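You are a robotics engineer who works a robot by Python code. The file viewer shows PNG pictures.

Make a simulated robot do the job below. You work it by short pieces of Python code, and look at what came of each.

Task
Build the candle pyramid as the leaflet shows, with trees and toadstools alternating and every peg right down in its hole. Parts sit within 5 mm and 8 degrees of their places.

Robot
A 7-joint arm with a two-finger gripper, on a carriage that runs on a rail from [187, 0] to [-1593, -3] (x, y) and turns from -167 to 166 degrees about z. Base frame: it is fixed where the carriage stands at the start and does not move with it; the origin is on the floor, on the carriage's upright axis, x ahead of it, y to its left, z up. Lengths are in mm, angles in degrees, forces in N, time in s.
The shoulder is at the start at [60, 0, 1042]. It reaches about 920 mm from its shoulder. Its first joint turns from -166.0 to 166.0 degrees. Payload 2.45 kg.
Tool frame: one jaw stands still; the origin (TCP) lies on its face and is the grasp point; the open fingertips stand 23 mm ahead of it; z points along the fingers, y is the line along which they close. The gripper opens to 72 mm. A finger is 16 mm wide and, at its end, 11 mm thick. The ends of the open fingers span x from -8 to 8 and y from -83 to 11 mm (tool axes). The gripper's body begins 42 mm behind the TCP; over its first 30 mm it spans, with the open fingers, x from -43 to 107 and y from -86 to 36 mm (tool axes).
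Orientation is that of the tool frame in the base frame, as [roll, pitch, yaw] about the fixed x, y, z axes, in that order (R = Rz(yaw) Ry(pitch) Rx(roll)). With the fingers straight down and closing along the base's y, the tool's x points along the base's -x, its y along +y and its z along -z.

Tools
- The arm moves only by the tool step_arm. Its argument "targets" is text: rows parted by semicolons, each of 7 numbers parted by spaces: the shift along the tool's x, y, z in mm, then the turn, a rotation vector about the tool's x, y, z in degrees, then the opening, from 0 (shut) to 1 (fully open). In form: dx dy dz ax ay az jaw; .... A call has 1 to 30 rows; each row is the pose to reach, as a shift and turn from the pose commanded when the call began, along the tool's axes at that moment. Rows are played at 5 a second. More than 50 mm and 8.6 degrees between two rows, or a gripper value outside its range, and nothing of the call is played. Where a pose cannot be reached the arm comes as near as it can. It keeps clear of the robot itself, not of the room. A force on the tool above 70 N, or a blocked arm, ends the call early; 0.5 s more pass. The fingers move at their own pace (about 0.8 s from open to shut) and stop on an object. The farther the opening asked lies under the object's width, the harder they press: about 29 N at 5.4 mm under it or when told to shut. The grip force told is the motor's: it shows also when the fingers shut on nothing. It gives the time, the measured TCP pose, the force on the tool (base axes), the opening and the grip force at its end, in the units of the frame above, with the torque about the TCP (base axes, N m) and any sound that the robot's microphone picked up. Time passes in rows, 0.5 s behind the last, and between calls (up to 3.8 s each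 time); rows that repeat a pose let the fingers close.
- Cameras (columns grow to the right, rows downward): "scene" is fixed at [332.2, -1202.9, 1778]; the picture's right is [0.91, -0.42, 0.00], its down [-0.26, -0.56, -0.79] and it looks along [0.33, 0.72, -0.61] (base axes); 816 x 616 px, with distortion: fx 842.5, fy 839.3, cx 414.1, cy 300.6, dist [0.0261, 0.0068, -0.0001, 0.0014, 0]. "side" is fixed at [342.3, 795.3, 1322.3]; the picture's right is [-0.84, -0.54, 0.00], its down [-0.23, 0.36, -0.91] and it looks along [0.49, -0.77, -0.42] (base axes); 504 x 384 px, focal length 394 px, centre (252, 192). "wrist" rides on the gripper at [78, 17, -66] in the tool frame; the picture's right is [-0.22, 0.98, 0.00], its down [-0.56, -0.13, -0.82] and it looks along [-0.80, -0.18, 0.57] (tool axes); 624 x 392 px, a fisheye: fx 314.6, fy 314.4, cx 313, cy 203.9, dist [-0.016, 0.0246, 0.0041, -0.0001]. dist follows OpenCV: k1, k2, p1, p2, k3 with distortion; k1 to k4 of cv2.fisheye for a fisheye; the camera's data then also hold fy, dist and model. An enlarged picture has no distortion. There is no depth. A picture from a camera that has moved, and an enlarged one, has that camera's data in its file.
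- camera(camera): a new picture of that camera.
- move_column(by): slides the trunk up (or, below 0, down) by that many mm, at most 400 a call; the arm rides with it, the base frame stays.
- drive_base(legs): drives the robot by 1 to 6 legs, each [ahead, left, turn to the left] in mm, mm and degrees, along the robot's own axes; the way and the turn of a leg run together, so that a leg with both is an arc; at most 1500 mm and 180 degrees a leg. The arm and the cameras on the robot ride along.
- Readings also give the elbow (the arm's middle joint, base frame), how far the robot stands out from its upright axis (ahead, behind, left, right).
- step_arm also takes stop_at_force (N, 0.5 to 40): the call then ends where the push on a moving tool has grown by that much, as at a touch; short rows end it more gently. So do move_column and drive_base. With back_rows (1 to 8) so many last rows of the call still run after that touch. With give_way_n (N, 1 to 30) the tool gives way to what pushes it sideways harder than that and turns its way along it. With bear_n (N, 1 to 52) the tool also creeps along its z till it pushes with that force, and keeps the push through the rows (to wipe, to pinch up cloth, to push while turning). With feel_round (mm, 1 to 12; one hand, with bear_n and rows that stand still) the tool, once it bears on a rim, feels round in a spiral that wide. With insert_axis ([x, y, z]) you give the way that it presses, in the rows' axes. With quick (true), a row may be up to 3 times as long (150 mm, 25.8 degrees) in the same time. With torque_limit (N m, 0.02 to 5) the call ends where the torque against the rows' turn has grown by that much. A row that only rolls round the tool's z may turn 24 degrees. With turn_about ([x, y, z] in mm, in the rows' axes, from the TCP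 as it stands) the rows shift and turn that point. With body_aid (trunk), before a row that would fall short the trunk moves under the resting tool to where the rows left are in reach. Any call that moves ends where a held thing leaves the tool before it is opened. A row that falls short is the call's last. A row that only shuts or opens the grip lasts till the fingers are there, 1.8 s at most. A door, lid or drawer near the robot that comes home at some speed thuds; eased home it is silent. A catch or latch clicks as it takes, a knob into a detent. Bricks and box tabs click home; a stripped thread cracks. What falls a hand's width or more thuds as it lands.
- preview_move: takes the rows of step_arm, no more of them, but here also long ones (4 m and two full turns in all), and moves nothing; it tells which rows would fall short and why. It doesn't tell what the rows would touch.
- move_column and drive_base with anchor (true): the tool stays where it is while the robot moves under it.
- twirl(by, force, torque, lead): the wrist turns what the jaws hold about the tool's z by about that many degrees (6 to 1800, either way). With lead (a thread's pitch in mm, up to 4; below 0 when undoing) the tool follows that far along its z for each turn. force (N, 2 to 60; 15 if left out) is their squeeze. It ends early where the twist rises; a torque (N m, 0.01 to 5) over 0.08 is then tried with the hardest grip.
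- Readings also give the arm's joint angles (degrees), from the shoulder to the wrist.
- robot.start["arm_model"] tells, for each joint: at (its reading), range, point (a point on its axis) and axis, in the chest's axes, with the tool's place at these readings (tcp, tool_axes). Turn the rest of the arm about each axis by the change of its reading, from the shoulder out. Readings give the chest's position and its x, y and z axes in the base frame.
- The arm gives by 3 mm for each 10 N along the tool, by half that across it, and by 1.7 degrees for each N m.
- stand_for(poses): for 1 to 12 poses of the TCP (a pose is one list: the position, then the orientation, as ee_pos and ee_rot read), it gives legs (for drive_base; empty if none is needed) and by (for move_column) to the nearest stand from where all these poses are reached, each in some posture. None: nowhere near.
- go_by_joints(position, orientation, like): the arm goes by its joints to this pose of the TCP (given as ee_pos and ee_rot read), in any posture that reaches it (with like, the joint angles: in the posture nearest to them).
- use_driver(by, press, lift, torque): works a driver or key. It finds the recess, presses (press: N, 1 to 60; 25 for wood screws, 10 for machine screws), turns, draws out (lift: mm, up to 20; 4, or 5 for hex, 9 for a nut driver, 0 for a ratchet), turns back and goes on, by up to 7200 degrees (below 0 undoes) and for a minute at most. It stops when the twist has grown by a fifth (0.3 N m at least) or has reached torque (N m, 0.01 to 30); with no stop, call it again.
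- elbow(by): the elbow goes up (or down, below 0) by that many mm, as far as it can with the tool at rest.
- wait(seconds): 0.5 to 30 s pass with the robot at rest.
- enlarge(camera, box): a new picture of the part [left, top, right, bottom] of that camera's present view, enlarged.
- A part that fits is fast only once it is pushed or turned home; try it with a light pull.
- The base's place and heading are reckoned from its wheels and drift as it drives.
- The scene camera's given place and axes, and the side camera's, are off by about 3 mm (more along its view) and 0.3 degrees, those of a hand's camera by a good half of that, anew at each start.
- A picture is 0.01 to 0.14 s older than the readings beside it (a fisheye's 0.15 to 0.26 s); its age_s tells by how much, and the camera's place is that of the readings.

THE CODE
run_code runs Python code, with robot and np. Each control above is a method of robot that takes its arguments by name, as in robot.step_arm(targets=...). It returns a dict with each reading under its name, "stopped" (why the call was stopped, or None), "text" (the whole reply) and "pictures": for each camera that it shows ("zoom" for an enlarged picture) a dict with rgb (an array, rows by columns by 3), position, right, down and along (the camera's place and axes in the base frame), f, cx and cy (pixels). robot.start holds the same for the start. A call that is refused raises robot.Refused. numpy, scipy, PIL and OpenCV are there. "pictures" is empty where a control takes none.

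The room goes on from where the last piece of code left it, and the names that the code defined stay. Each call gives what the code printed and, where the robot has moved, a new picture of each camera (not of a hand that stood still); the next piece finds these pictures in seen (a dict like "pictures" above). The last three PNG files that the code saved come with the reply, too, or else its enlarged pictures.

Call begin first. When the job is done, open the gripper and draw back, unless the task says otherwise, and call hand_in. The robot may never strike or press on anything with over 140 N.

Request:
begin()

```text
The code runs in /workdir/runs/start0.
time: 0.0
ee_pos: [394.5, 76.6, 1102.8]
ee_rot: [180.0, 0.0, -180.0]
wrist_force: [-0.2, 0.5, 0.4]
moment: [0.02, 0.03, 0.0]
gripper_width: 72.1
grip_force: 0.0
joint angles: [11.1, 3.2, 25.0, 123.4, -18.6, 62.8, -2.2]
elbow: [120.3, 2.7, 1444.0]
trunk travel left (down, up): [-525.0, 65.0]
robot x, y, heading: [1.6, -0.2, -0.0]
stands out: [450.0, 1803.0, 223.0, 218.0]
chest position: [-0.4, 0.0, 1041.5]
chest axes: [[1.0, 0.0, 0.0], [0.0, 1.0, 0.0], [0.0, 0.0, 1.0]]
at 0 s; pictures: scene, wrist, side
```

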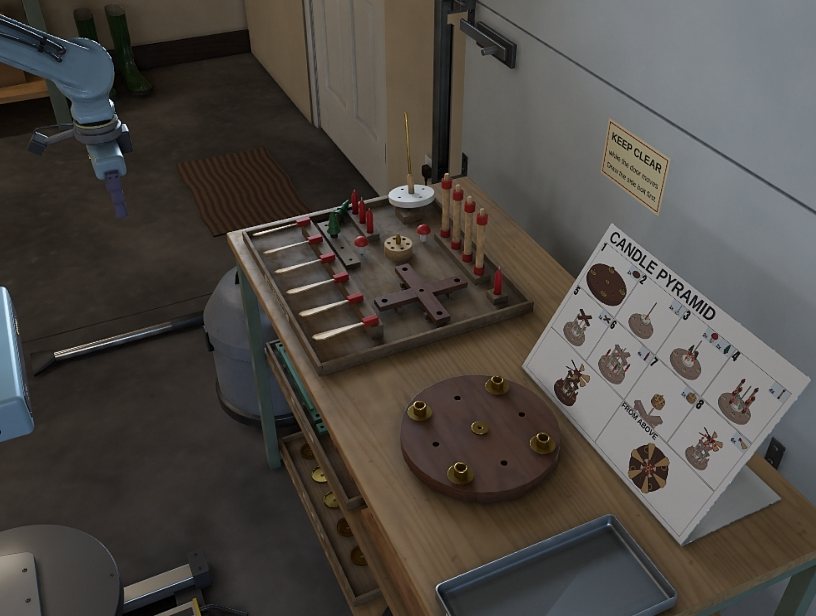

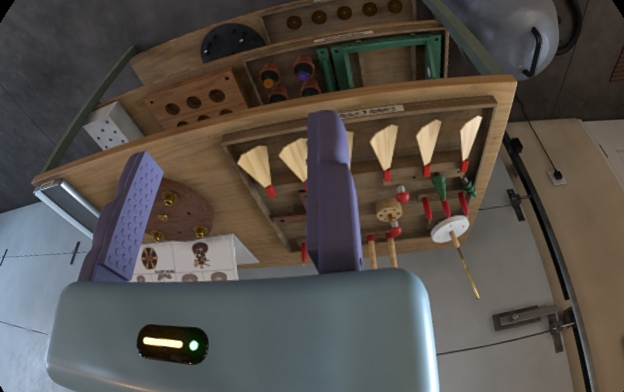

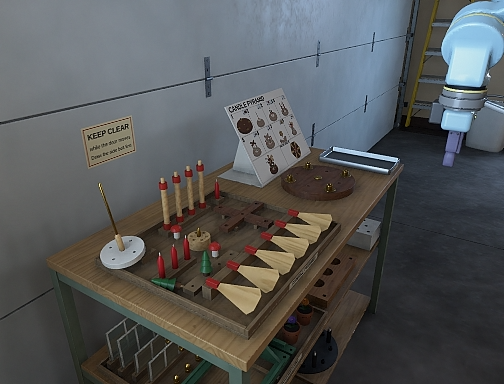

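```python
from PIL import Image
import json
print(robot.start.keys())
print(robot.start['arm_model'])
def save(p,name):
    Image.fromarray(p['rgb']).save(name)
r=robot.enlarge(camera='scene',box=[520,215,816,550]); save(r['pictures']['zoom'],'a.png')
print({k:v for k,v in r['pictures']['zoom'].items() if k!='rgb'}, r['pictures']['zoom']['rgb'].shape)
r=robot.enlarge(camera='scene',box=[230,100,550,380]); save(r['pictures']['zoom'],'b.png')
r=robot.enlarge(camera='side',box=[80,140,350,345]); save(r['pictures']['zoom'],'c.png')
```

```text
dict_keys(['stopped', 'text', 'time', 'ee_pos', 'ee_rot', 'wrist_force', 'moment', 'gripper_width', 'grip_force', 'joint angles', 'elbow', 'trunk travel left (down, up)', 'robot x, y, heading', 'stands out', 'chest position', 'chest axes', 'pictures', 'arm_model'])
{'at': [11.11, 3.24, 24.96, 123.42, -18.63, 62.8, -2.19], 'range': [[-164.0, 164.0], [-84.0, 118.0], [-147.0, 147.0], [2.0, 147.0], [-164.0, 164.0], [-164.0, 164.0], [-172.0, 172.0]], 'point': [[60.0, 0.0, -168.4], [60.0, 0.0, 0.0], [66.7, -1.3, 121.6], [119.6, 4.8, 403.3], [222.6, 30.8, 372.6], [394.2, 76.3, 242.0], [394.2, 76.3, 172.0]], 'axis': [[0.0, 0.0, -1.0], [0.1927, 0.9813, 0.0], [0.0554, -0.0109, 0.9984], [-0.2387, 0.9708, 0.0238], [0.7787, 0.206, -0.5926], [0.0331, 0.8657, -0.4995], [0.0001, 0.0007, -1.0]], 'slides': [False, False, False, False, False, False, False], 'tcp': [394.2, 76.4, 60.4], 'tool_axes': [[-1.0, 0.0, -0.0001], [0.0, 1.0, 0.0007], [0.0001, 0.0007, -1.0]]}
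{'position': array([  332.2, -1202.9,  1778. ]), 'right': array([ 0.9076, -0.4199,  0.    ]), 'down': array([-0.2571, -0.5558, -0.7906]), 'along': array([ 0.3319,  0.7175, -0.6124]), 'f': 1536.8, 'cx': 40.3, 'cy': 156.6, 'age_s': 0.057} (612, 816, 3)
at 0 s; pictures: a.png, b.png, c.png
```

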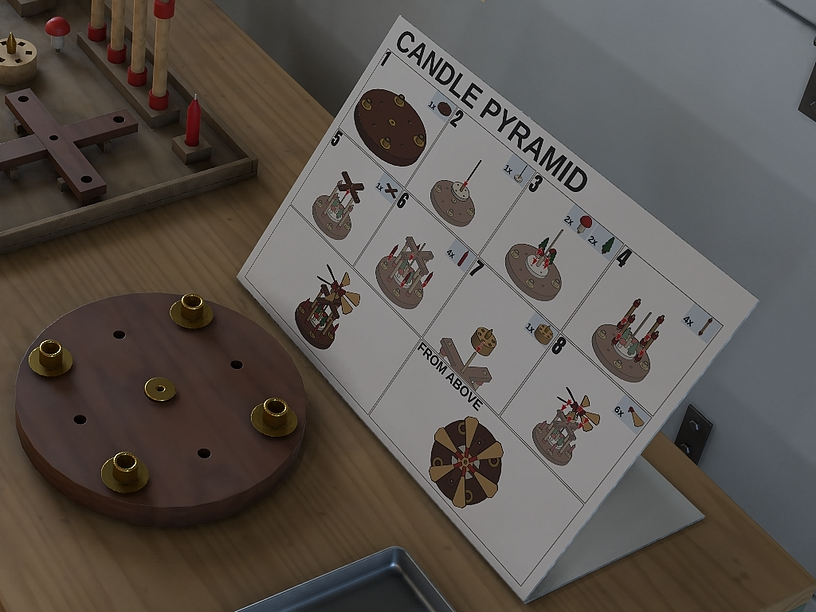

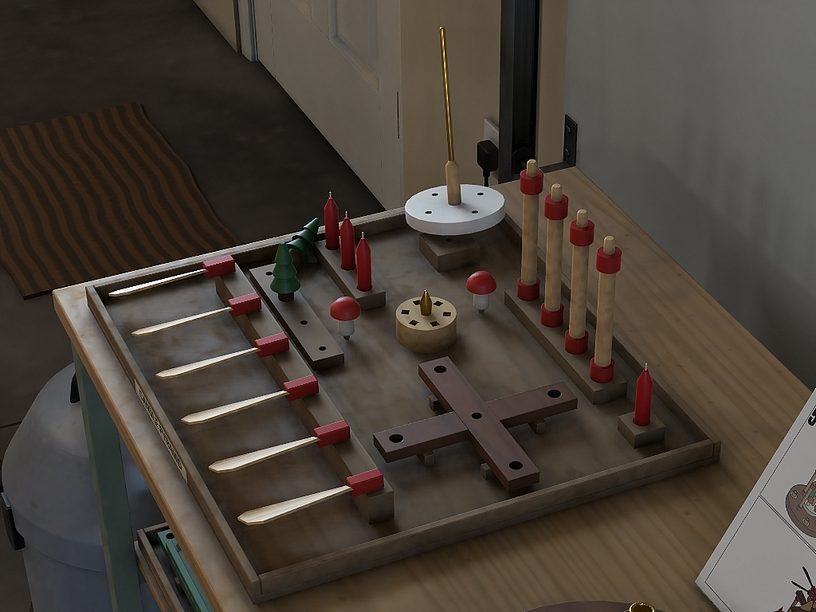

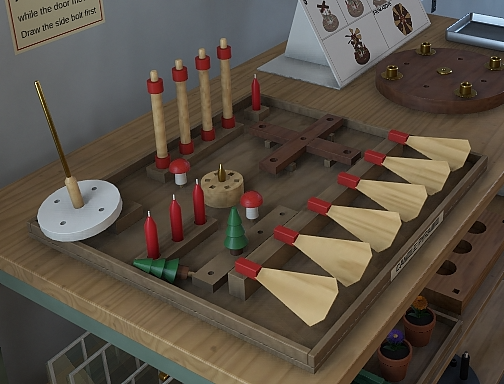

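```python
r=robot.enlarge(camera='scene',box=[560,250,700,355]); save(r['pictures']['zoom'],'a.png')
r=robot.enlarge(camera='scene',box=[660,320,800,425]); save(r['pictures']['zoom'],'b.png')
r=robot.enlarge(camera='scene',box=[610,385,760,500]); save(r['pictures']['zoom'],'c.png')
```

```text
at 0 s; pictures: a.png, b.png, c.png
```

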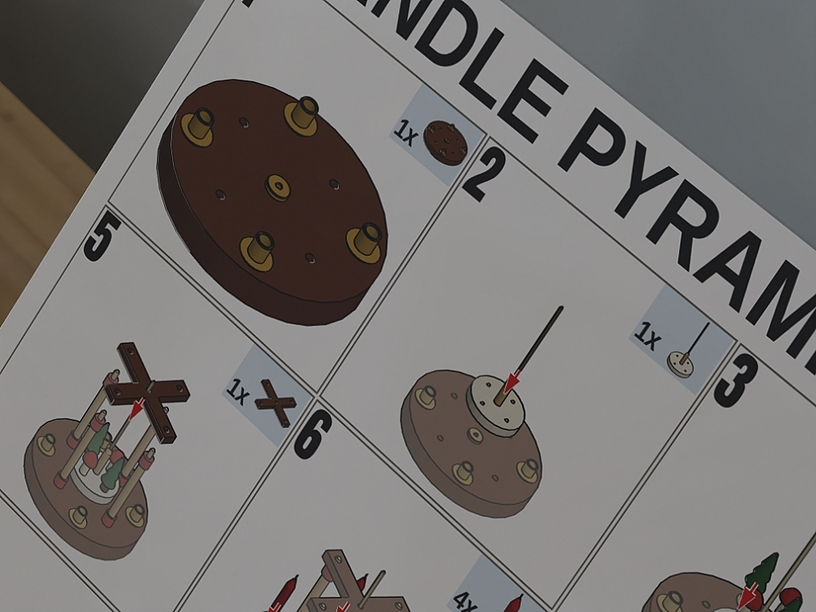

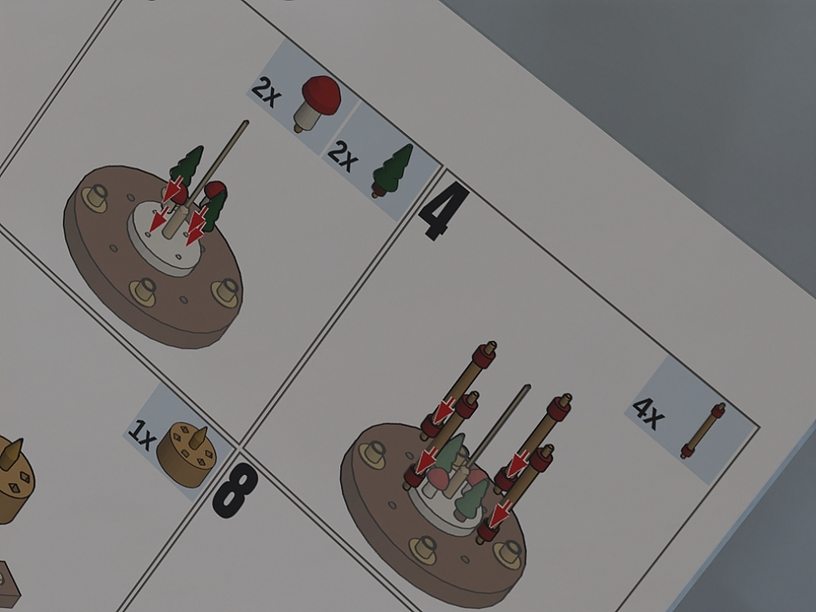

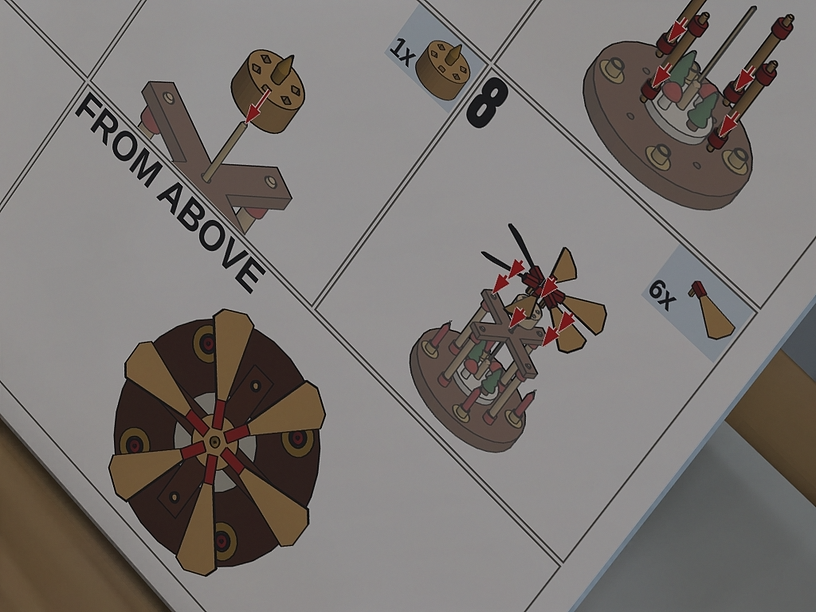

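```python
r=robot.enlarge(camera='scene',box=[530,305,670,410]); save(r['pictures']['zoom'],'a.png')
r=robot.enlarge(camera='side',box=[215,85,325,190]); save(r['pictures']['zoom'],'b.png')
r=robot.enlarge(camera='scene',box=[390,365,580,510]); save(r['pictures']['zoom'],'c.png')
```

```text
at 0 s; pictures: a.png, b.png, c.png
```

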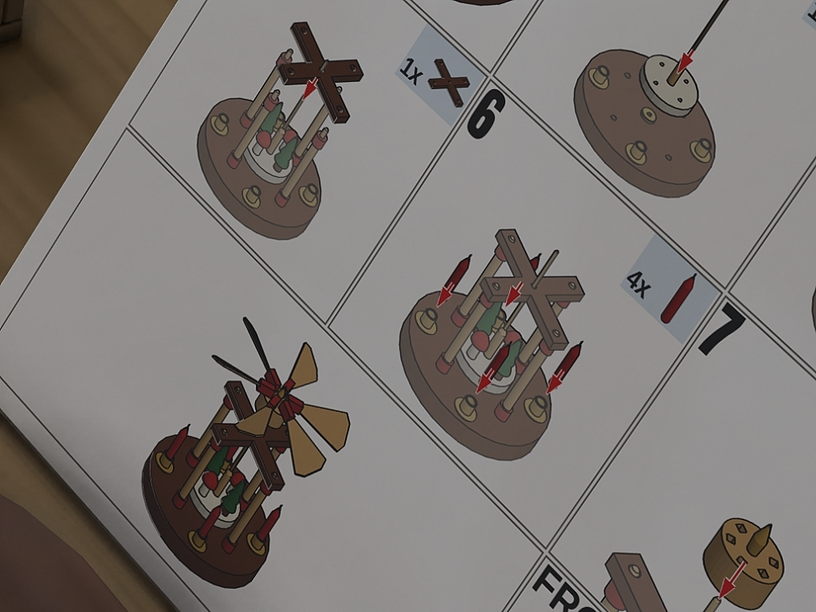

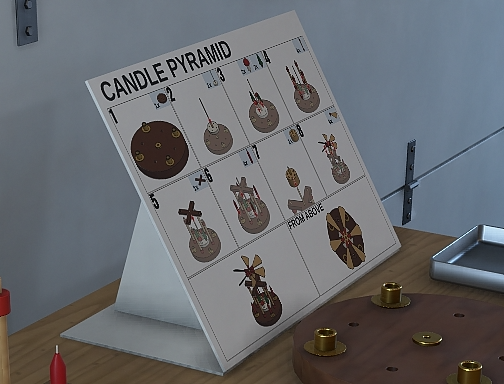

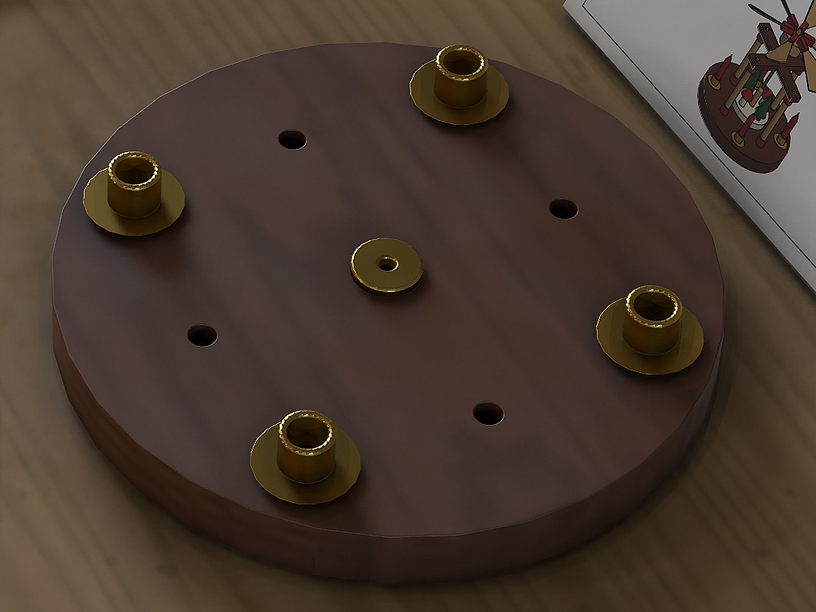

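```python
import time
Z={}
def zoom(cam,box,name=None,gain=1.0):
    r=robot.enlarge(camera=cam,box=[int(b) for b in box]); p=r['pictures']['zoom']
    if name:
        im=p['rgb']
        if gain!=1.0: im=(255*(im/255.)**(1/gain)).astype(np.uint8)
        Image.fromarray(im).save(name+'.png'); Z[name]=p
    return p
zoom('scene',[310,170,446,272],'s1',1.3)
zoom('scene',[360,230,496,332],'s2',1.3)
zoom('scene',[240,205,400,355],'s3',1.3)
for k in seen: print(k,{a:b for a,b in seen[k].items() if a!='rgb'})
```

```text
scene {'position': array([  332.2, -1202.9,  1778. ]), 'right': array([ 0.9076, -0.4199,  0.    ]), 'down': array([-0.2571, -0.5558, -0.7906]), 'along': array([ 0.3319,  0.7175, -0.6124]), 'f': 842.5, 'cx': 414.1, 'cy': 300.6, 'fy': 839.3, 'dist': array([ 0.0261,  0.0068, -0.0001,  0.0014,  0.    ]), 'model': 'radial', 'age_s': 0.057}
wrist {'position': array([ 317.1,   93.7, 1168.6]), 'right': array([0.2174, 0.976 , 0.0028]), 'down': array([ 0.5594, -0.1269,  0.8192]), 'along': array([ 0.7998, -0.1765, -0.5737]), 'f': 314.6, 'cx': 313.0, 'cy': 203.9, 'fy': 314.4, 'dist': array([-0.016 ,  0.0246,  0.0041, -0.0001]), 'model': 'fisheye', 'age_s': 0.181}
side {'position': array([ 342.3,  795.3, 1322.3]), 'right': array([-0.8439, -0.5365,  0.    ]), 'down': array([-0.2259,  0.3554, -0.907 ]), 'along': array([ 0.4866, -0.7654, -0.4211]), 'f': 394.0, 'cx': 252.0, 'cy': 192.0, 'age_s': 0.059}
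at 0 s; pictures: s1.png, s2.png, s3.png
```

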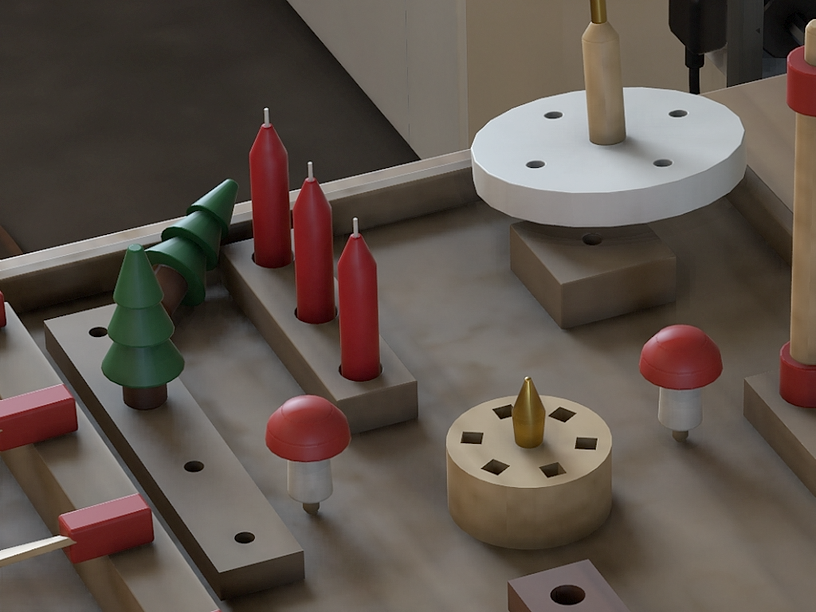

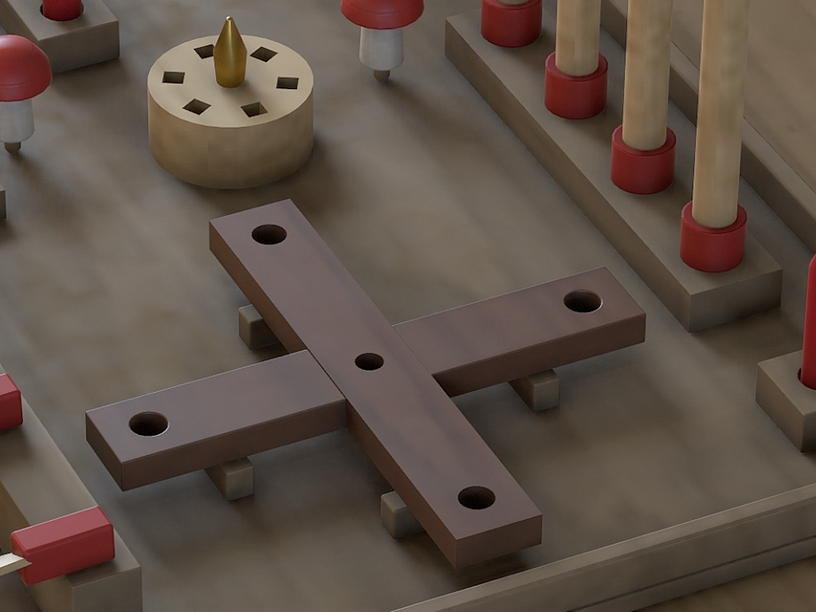

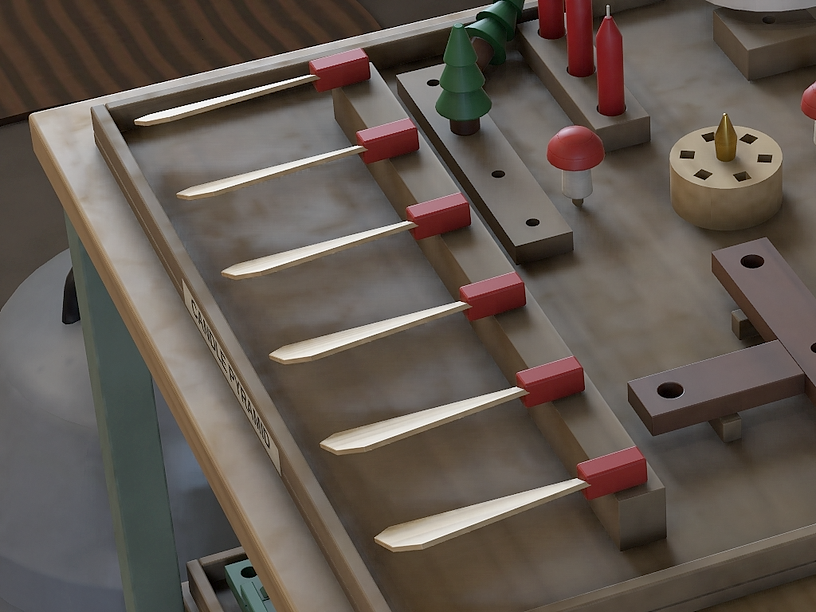

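```python
zoom('side',[140,215,224,300],'d1',1.3)
zoom('side',[195,235,295,320],'d2',1.3)
zoom('side',[90,175,170,280],'d3',1.3)
```

```text
at 0 s; pictures: d1.png, d2.png, d3.png
```

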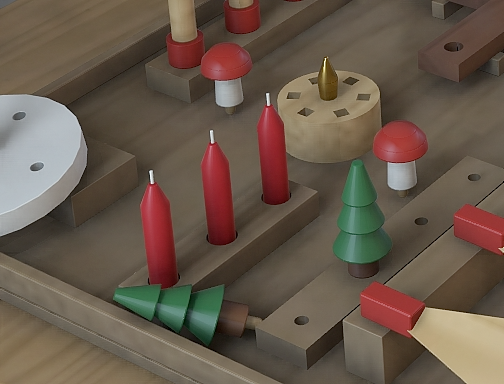

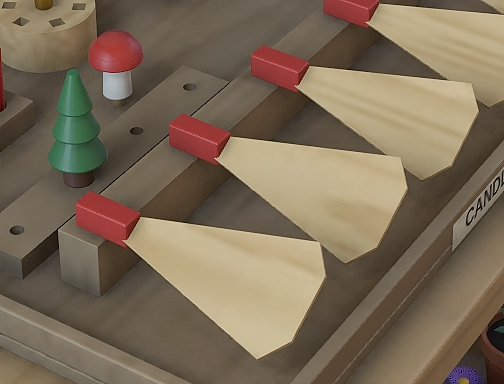

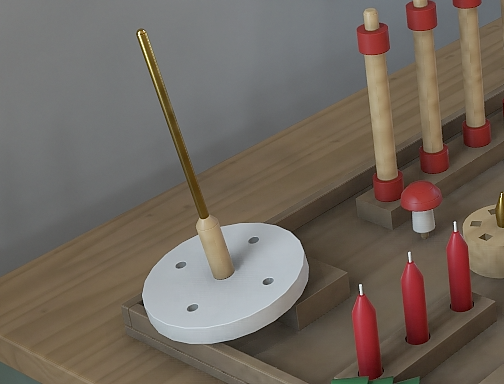

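```python
import cv2
from scipy.spatial.transform import Rotation as Rot
from scipy.optimize import least_squares
np.set_printoptions(precision=2,suppress=True,linewidth=160)
def Rcam(p): 
    M=np.array([p['right'],p['down'],p['along']],float)
    u,s,vt=np.linalg.svd(M); return u@vt
def ray(p,uv):
    u,v=uv; fx=p['f']; fy=p.get('fy',fx)
    K=np.array([[fx,0,p['cx']],[0,fy,p['cy']],[0,0,1.]])
    m=p.get('model')
    if m=='fisheye':
        x=(u-p['cx'])/fx; y=(v-p['cy'])/fy; td=np.hypot(x,y); k=p['dist']; t=td
        for _ in range(20): t=td/(1+k[0]*t**2+k[1]*t**4+k[2]*t**6+k[3]*t**8)
        d=np.array([np.sin(t)*x/max(td,1e-9),np.sin(t)*y/max(td,1e-9),np.cos(t)])
    elif m=='radial':
        xy=cv2.undistortPoints(np.array([[[u,v]]],float),K,np.array(p['dist']))[0,0]; d=np.array([xy[0],xy[1],1])
    else: d=np.array([(u-p['cx'])/fx,(v-p['cy'])/fy,1])
    d=Rcam(p).T@d
    return np.array(p['position'],float),d/np.linalg.norm(d)
def proj(p,X):
    X=np.atleast_2d(np.array(X,float)); c=(X-p['position'])@Rcam(p).T
    fx=p['f']; fy=p.get('fy',fx); m=p.get('model')
    if m=='fisheye':
        r=np.hypot(c[:,0],c[:,1]); t=np.arctan2(r,c[:,2]); k=p['dist']; td=t*(1+k[0]*t**2+k[1]*t**4+k[2]*t**6+k[3]*t**8)
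        x=td*c[:,0]/np.maximum(r,1e-9); y=td*c[:,1]/np.maximum(r,1e-9)
    else:
        x=c[:,0]/c[:,2]; y=c[:,1]/c[:,2]
        if m=='radial':
            k1,k2,p1,p2,k3=p['dist']; r2=x*x+y*y; f=1+k1*r2+k2*r2**2+k3*r2**3
            x,y=x*f+2*p1*x*y+p2*(r2+2*x*x), y*f+p1*(r2+2*y*y)+2*p2*x*y
    return np.stack([fx*x+p['cx'],fy*y+p['cy']],1).squeeze()
def tri(*obs):
    A=np.zeros((3,3));b=np.zeros(3);rs=[]
    for p,uv in obs:
        o,d=ray(p,uv); M=np.eye(3)-np.outer(d,d); A+=M; b+=M@o; rs.append((o,M))
    X=np.linalg.solve(A,b)
    return X,np.array([np.linalg.norm(M@(X-o)) for o,M in rs])
def onz(p,uv,z):
    o,d=ray(p,uv); return o+d*(z-o[2])/d[2]
L=[('c1',(266,108),(151,170)),('c2',(310,163),(211,131)),('c3',(356,219),(268,93)),('hubtip',(527,377),(326,56)),('tree',(135,246),(358,160)),
('h1',(98,331),(301,320)),('h3',(193,466),(421,221)),('h4',(245,538),(474,177)),('ltree',(231,182),(115,295)),('toadA_peg',(311,512),(403,195)),('toadB_peg',(680,440),(230,113))]
for n,a,b in L: print(n,*tri((Z['s1'],a),(Z['d1'],b)))
for a,b in [((553,115),(192,308)),((677,113),(181,265)),((535,164),(268,282)),((662,163),(254,240))]: print('disc',*tri((Z['s1'],a),(Z['d3'],b)))
zoom('scene',[390,365,580,510],'s4',1.3); zoom('side',[275,150,365,215],'d4',1.3); zoom('scene',[350,100,510,240],'s5',1.3)
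```

```text
c1 [886.7  303.97 850.65] [1.38 1.38]
c2 [887.19 262.5  849.84] [1.42 1.42]
c3 [887.52 220.21 849.77] [1.38 1.38]
hubtip [917.51 140.08 822.92] [1.48 1.48]
tree [812.65 240.77 846.93] [1.88 1.88]
h1 [812.41 288.91 783.9 ] [2.05 2.05]
h3 [812.9  193.41 783.21] [2.12 2.12]
h4 [813.55 145.25 782.7 ] [2.08 2.08]
ltree [883.56 337.75 801.58] [1.08 1.08]
toadA_peg [845.96 166.02 771.2 ] [2.11 2.11]
toadB_peg [982.55 152.88 770.74] [1.58 1.58]
disc [1012.15  330.11  802.97] [1.02 1.02]
disc [1052.35  304.86  807.12] [0.77 0.77]
disc [986.86 290.24 809.06] [0.87 0.87]
disc [1027.26  264.71  813.27] [0.94 0.94]
at 0 s; pictures: s4.png, d4.png, s5.png
```

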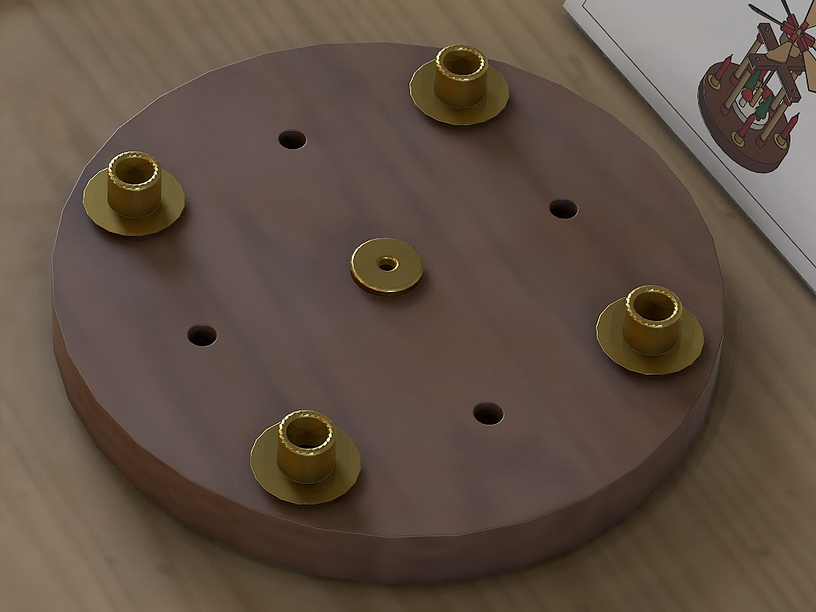

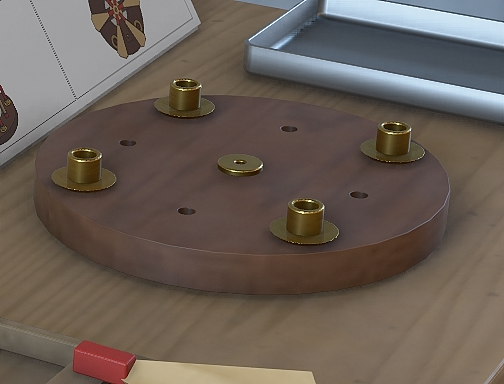

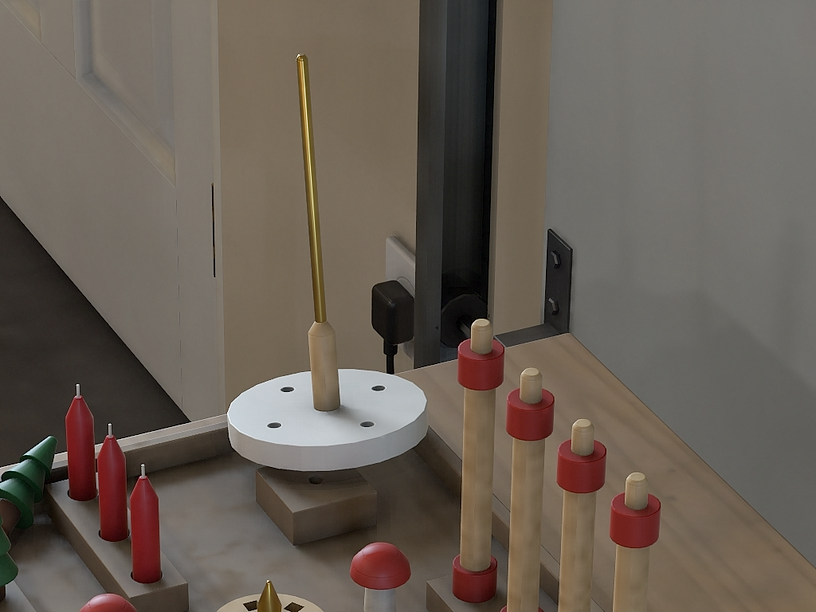

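```python
for n,a,b in [('hA',(292,139),(186,211)),('hB',(563,209),(127,143)),('hC',(202,335),(358,195)),('hD',(488,413),(289,129)),('ctr',(387,264),(239,161)),
 ('cup1',(134,171),(305,205)),('cup2',(461,63),(84,155)),('cup3',(654,305),(185,84)),('cup4',(306,431),(394,127))]:
    print(n,*tri((Z['s4'],a),(Z['d4'],b)))
print('sp top',*tri((Z['s5'],(301,56)),(Z['d3'],(141,30))))
print('sp collar top',*tri((Z['s5'],(320,322)),(Z['d3'],(205,218))))
print('pillar1 top',*tri((Z['s5'],(481,322)),(Z['d3'],(370,10))))
zoom('side',[150,150,260,250],'d5',1.3); zoom('side',[210,185,345,290],'d6',1.3); zoom('scene',[420,160,550,320],'s6',1.3)
```

```text
hA [ 824.47 -313.96  788.58] [1.96 1.96]
hB [ 902.36 -392.08  788.09] [1.79 1.79]
hC [ 747.03 -392.11  788.18] [2.28 2.28]
hD [ 824.63 -470.2   788.03] [1.81 1.81]
ctr [ 825.04 -392.47  792.51] [2.47 2.47]
cup1 [ 752.87 -320.14  806.82] [2.6 2.6]
cup2 [ 896.4  -319.84  806.41] [1.86 1.86]
cup3 [ 896.93 -464.04  806.44] [1.6 1.6]
cup4 [ 752.9  -463.96  806.72] [2.31 2.31]
sp top [1019.47  326.69  990.24] [0.2 0.2]
sp collar top [1019.55  304.93  853.43] [0.58 0.58]
pillar1 top [1027.12  140.9   934.71] [0.51 0.51]
at 0 s; pictures: d5.png, d6.png, s6.png
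```

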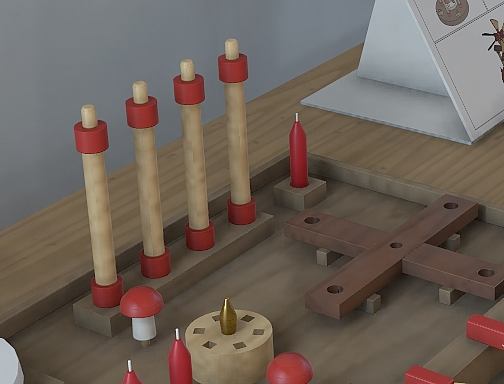

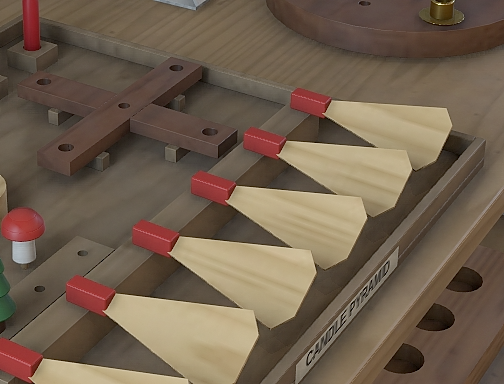

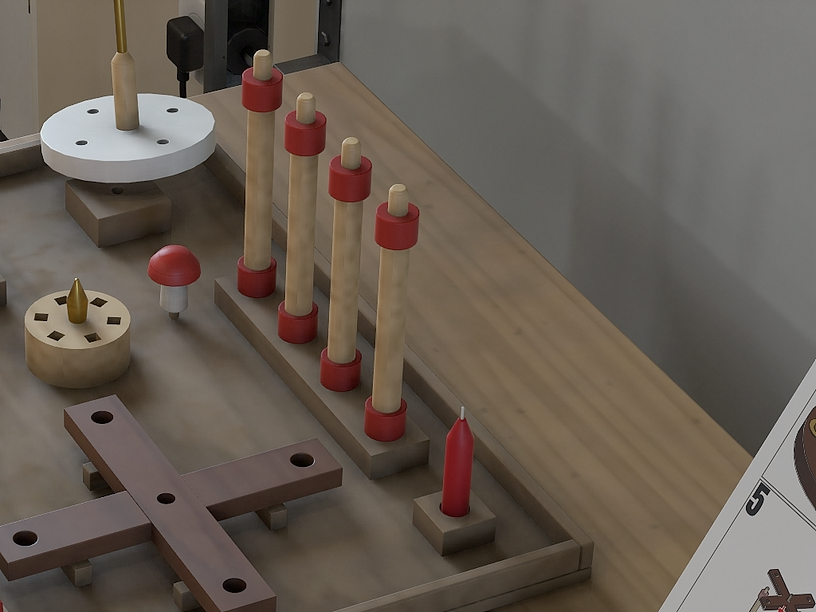

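```python
for n,a,b in [('p1',(262,52),(88,106)),('p2',(306,95),(139,83)),('p3',(351,140),(186,61)),('p4',(397,187),(231,40)),('c4',(462,406),(297,113)),
  ('xc',(165,498),(395,244)),('x+y',(102,417),(334,289)),('x+x',(302,460),(311,220)),('x-x',(25,538),(486,272)),('x-y',(234,585),(449,205))]:
    print(n,*tri((Z['s6'],a),(Z['d5'],b)))
zoom('scene',[0,30,200,230],'g1',1.3); zoom('side',[390,20,504,180],'g2',1.3)
Image.fromarray(seen['wrist']['rgb']).resize((1248,784),Image.LANCZOS).save('g3.png')
```

```text
p1 [1026.99  140.88  935.07] [0.52 0.52]
p2 [1027.73   91.23  934.49] [0.36 0.36]
p3 [1028.26   41.75  934.17] [0.59 0.59]
p4 [1027.98   -8.18  934.28] [0.82 0.82]
c4 [1028.59  -83.81  848.73] [0.77 0.77]
xc [894.28 -24.42 794.5 ] [2.31 2.31]
x+y [893.99  53.42 794.26] [1.89 1.89]
x+x [972.03 -24.21 793.67] [1.55 1.55]
x-x [816.55 -24.92 794.09] [2.1 2.1]
x-y [ 895.37 -101.89  793.7 ] [2.38 2.38]
at 0 s; pictures: g1.png, g2.png, g3.png
```

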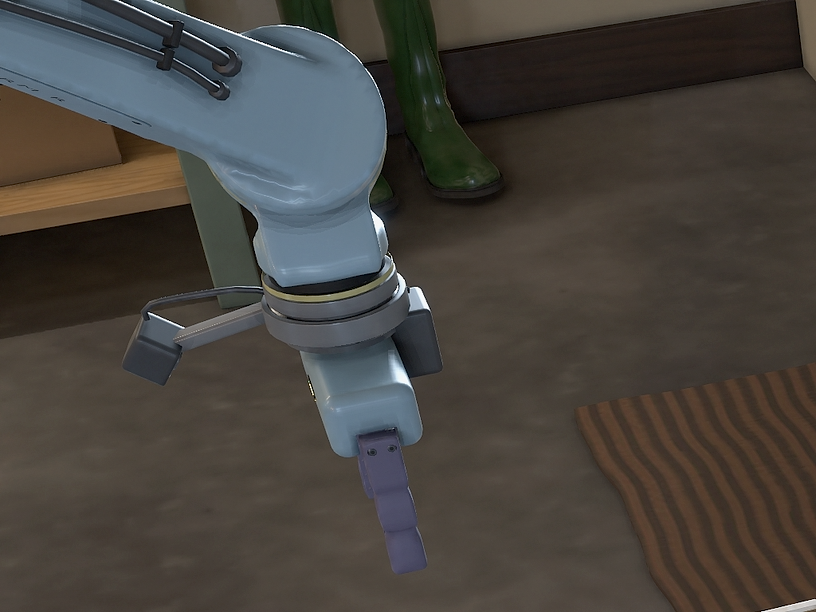

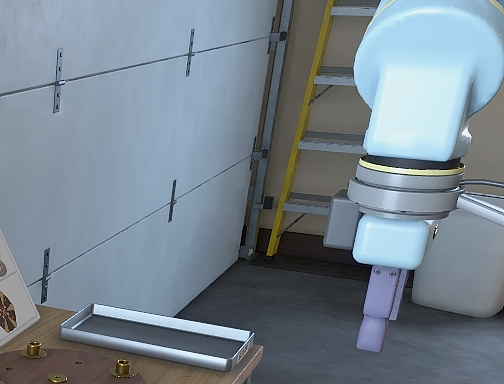

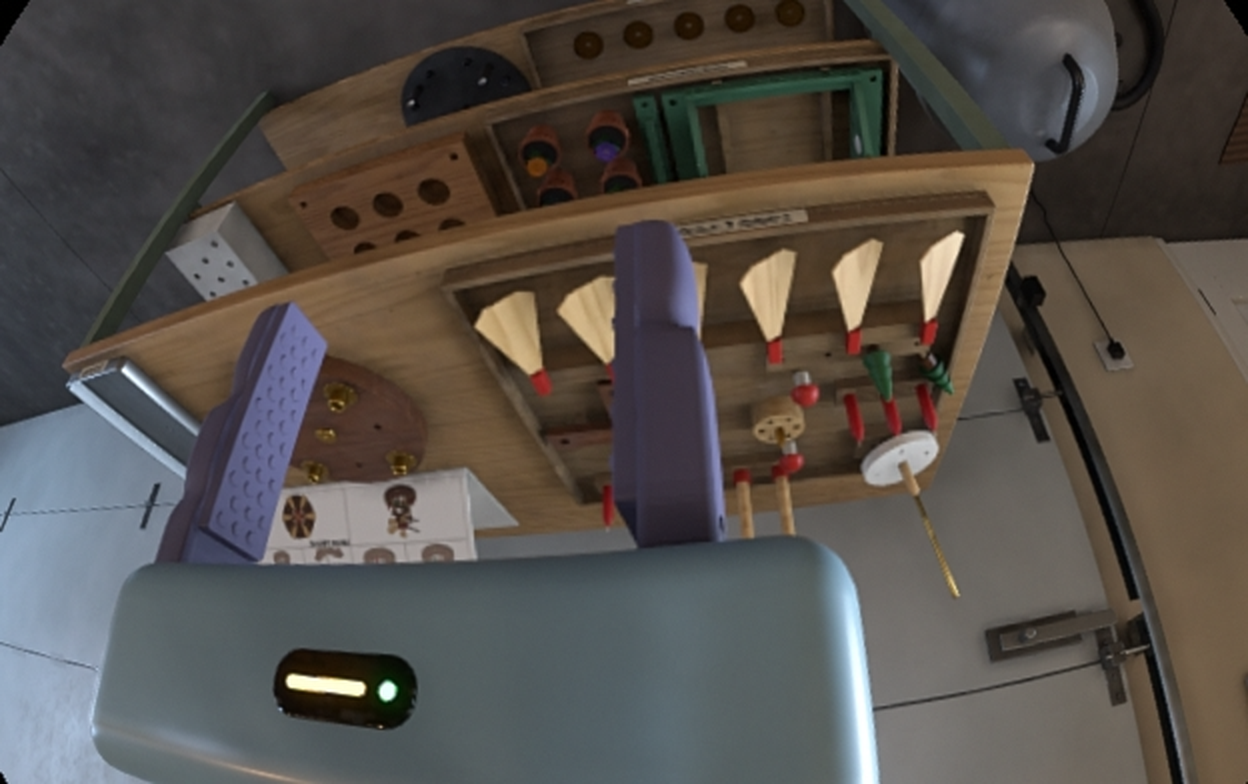

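```python
AM=robot.start['arm_model']
q0=np.array(AM['at']); PT=np.array(AM['point']); AX=np.array(AM['axis']); AX/=np.linalg.norm(AX,axis=1)[:,None]; QR=np.array(AM['range'])
T0=np.eye(4); T0[:3,:3]=np.array(AM['tool_axes']).T; T0[:3,3]=AM['tcp']
def rotm(a,t):
    K=np.array([[0,-a[2],a[1]],[a[2],0,-a[0]],[-a[1],a[0],0]]); return np.eye(3)+np.sin(t)*K+(1-np.cos(t))*K@K
def fk(q,chest=None,all=False):
    T=np.eye(4) if chest is None else chest.copy(); pts=[];axs=[]
    for i in range(7):
        pts.append(T[:3,:3]@PT[i]+T[:3,3]); axs.append(T[:3,:3]@AX[i])
        R=rotm(AX[i],np.radians(q[i]-q0[i])); M=np.eye(4); M[:3,:3]=R; M[:3,3]=PT[i]-R@PT[i]; T=T@M
    T=T@T0
    return (T,np.array(pts),np.array(axs)) if all else T
for q4 in [2,5,10,15,20,30,40,60,90,123.4]:
    T,pts,_=fk([0,0,0,q4,0,0,0],all=True); print(q4,np.linalg.norm(pts[5]-pts[1]),T[:3,3])
print(np.linalg.norm(pts[3]-pts[1]),np.linalg.norm(pts[5]-pts[3]),np.linalg.norm(T[:3,3]-pts[5]))
def Rtool(az,tilt,flip=False):
    a=np.radians(az);t=np.radians(tilt)
    z=np.array([np.sin(t)*np.cos(a),np.sin(t)*np.sin(a),-np.cos(t)]); y=np.array([-np.sin(a),np.cos(a),0]); 
    if flip: y=-y
    return np.stack([np.cross(y,z),y,z],1)
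def rpy(R): return Rot.from_matrix(R).as_euler('xyz',degrees=True)
def Rof(e): return Rot.from_euler('xyz',e,degrees=True).as_matrix()
for P,R in [((897,-464,850),Rtool(-33,0)),((897,-464,850),Rtool(-33,10)),((897,-464,850),Rtool(-33,15)),((897,-464,850),Rtool(-33,20)),((897,-464,850),Rtool(-33,25)),((1019,315,930),Rtool(20,45)),((1027,141,900),Rtool(10,30))]:
    try:
        r=robot.stand_for(poses=[list(map(float,P))+list(map(float,rpy(R)))]); print(P,r['text'])
    except Exception as e: print(e)
for uv in [(229,233),(465,180),(400,612)]: print(onz(seen['scene'],uv,762))
```

```text
2 731.2810455648909 [ 77.65   0.02 912.68]
5 732.7079720378298 [104.2    0.02 913.07]
10 733.983723133328 [148.38   0.02 910.62]
15 733.8794529920142 [192.18   0.02 904.33]
20 732.3953674218749 [235.26   0.02 894.25]
30 725.3021894655625 [317.98   0.02 863.04]
40 712.760231840299 [394.02   0.01 817.94]
60 671.7700174903198 [517.11   0.01 691.93]
90 573.2838996588446 [604.     0.   444.19]
123.4 419.73709993295813 [541.55  -0.   159.46]
407.70717378036676 326.40090649753586 181.60002738973716
(897, -464, 850) legs: None
by: None
(897, -464, 850) legs: None
by: None
(897, -464, 850) legs: None
by: None
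(897, -464, 850) legs: None
by: None
(897, -464, 850) legs: None
by: None
(1019, 315, 930) legs: None
by: None
(1027, 141, 900) legs: None
by: None
[616.05 379.01 762.  ]
[1194.88  369.25  762.  ]
[ 581.03 -619.91  762.  ]
at 0 s; pictures: scene, wrist, side
```

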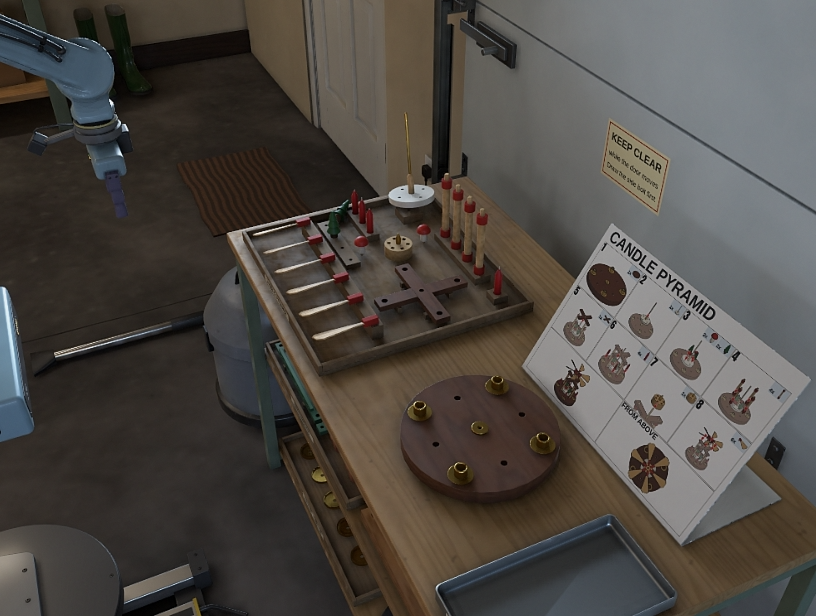

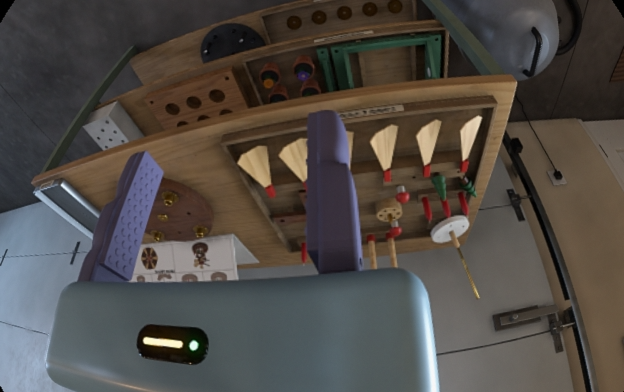

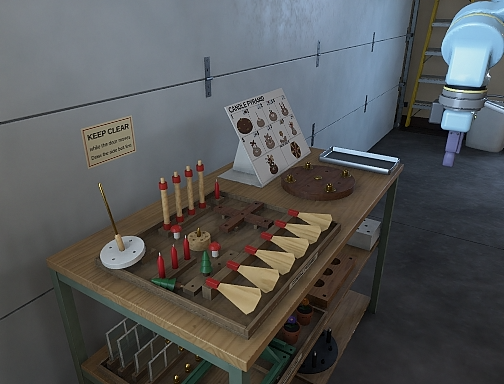

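```python
for P,R in [((825,-392,950),Rtool(-33,0)),((825,-392,900),Rtool(-33,30)),((897,-464,850),Rtool(-33,45)),((897,-464,850),Rtool(-33,70)),((1019,315,930),Rtool(20,80)),((1027,141,900),Rtool(10,50)),((887,304,850),Rtool(20,0)),((800,0,850),Rtool(0,0)),((900,0,850),Rtool(0,0)),((950,0,850),Rtool(0,0))]:
    try:
        r=robot.stand_for(poses=[list(map(float,P))+list(map(float,rpy(R)))]); print(P,r['text'].replace('\n',' '))
    except Exception as e: print(e)
```

```text
(825, -392, 950) legs: [[184.3, 0.3, 0.0], [0.0, 0.0, -30.0]] by: 0.0
(825, -392, 900) legs: [[184.3, 0.3, 0.0]] by: 0.0
(897, -464, 850) legs: [[184.3, 0.3, 0.0]] by: 0.0
(897, -464, 850) legs: [[184.3, 0.3, 0.0]] by: -100.0
(1019, 315, 930) legs: [[184.3, 0.3, 0.0]] by: 0.0
(1027, 141, 900) legs: [[184.3, 0.3, 0.0]] by: 0.0
(887, 304, 850) legs: None by: None
(800, 0, 850) legs: [[150.6, 0.3, 0.0]] by: 0.0
(900, 0, 850) legs: [[184.3, 0.3, 0.0]] by: 0.0
(950, 0, 850) legs: None by: None
at 0 s; pictures: scene, wrist, side
```

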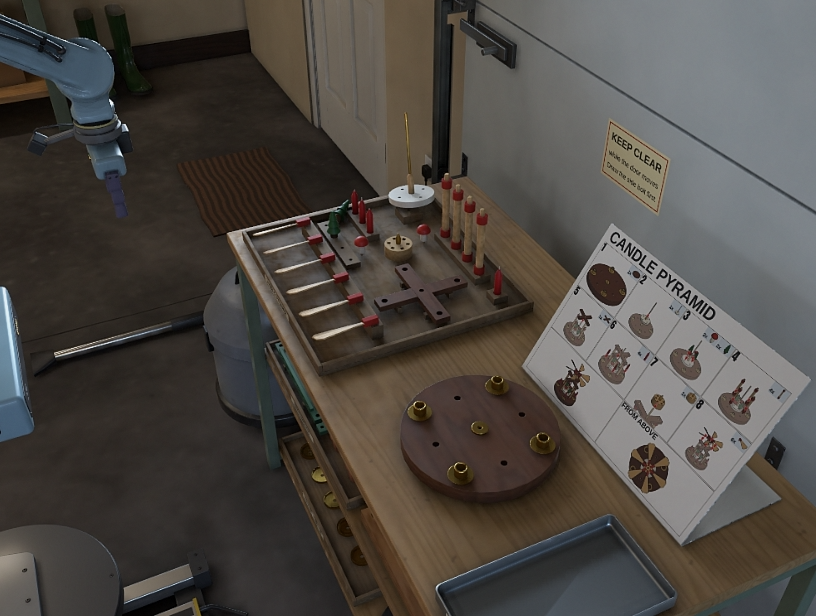

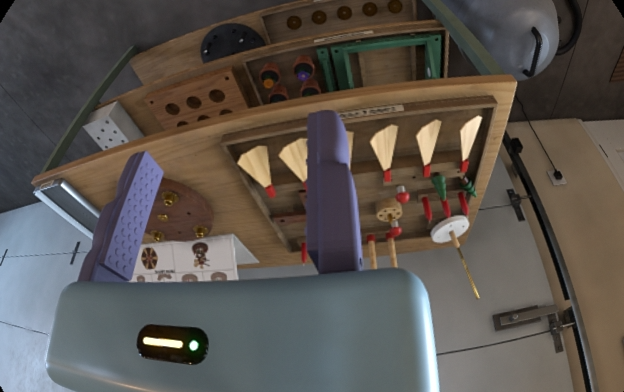

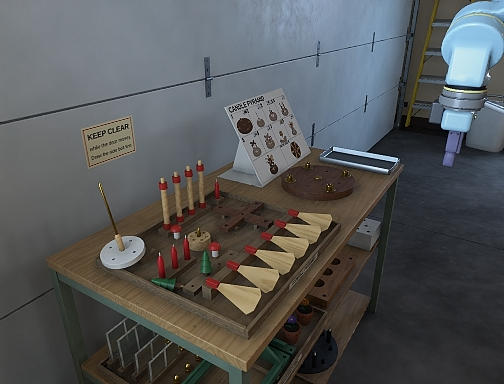

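```python
S={}
def upd(r):
    global S
    S=r; return r
def brief(r=None):
    r=r or S
    print('t',r['time'],'pos',np.array(r['ee_pos']),'rot',np.array(r['ee_rot']),'F',np.array(r['wrist_force']),'M',np.array(r['moment']),'w',r['gripper_width'],'g',r['grip_force'],'stop',r['stopped'])
r=upd(robot.drive_base(legs=[[184.3,0.3,0]])); print(r['text'])
def rows_to(P0,R0,P1,R1,jaw,step=50,ang=8):
    d=R0.T@(np.array(P1,float)-P0); rv=Rot.from_matrix(R0.T@R1).as_rotvec(degrees=True)
    n=max(1,int(np.ceil(max(np.linalg.norm(d)/step,np.linalg.norm(rv)/ang))))
    return [list(d*(i+1)/n)+list(rv*(i+1)/n)+[jaw] for i in range(n)]
def fmt(rows): return '; '.join(' '.join('%.3f'%x for x in r) for r in rows)
P0=np.array(S['ee_pos']);R0=Rof(S['ee_rot'])
for x in [900,930,950,960,970,980]:
    r=robot.preview_move(targets=fmt(rows_to(P0,R0,(x,0,860),Rtool(0,0),1))); print(x,r['text'])
```

```text
time: 1.7
ee_pos: [577.7, 76.8, 1102.2]
ee_rot: [180.0, 0.0, -180.0]
wrist_force: [0.1, -0.3, -1.7]
moment: [0.01, -0.02, 0.02]
gripper_width: 72.1
grip_force: 0.0
joint angles: [11.1, 3.2, 25.0, 123.4, -18.6, 62.8, -2.2]
elbow: [302.8, 5.6, 1445.5]
trunk travel left (down, up): [-525.0, 65.0]
robot x, y, heading: [184.6, -0.9, 0.2]
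stands out: [450.0, 1987.0, 223.0, 218.0]
chest position: [184.5, 0.3, 1042.7]
chest axes: [[1.0, 0.0, 0.0], [0.0, 1.0, 0.0], [0.0, 0.0, 1.0]]
900 every row is in reach
930 every row is in reach
950 every row is in reach
960 every row is in reach
970 every row is in reach
980 every row is in reach
at 2 s; pictures: scene, wrist, side
```

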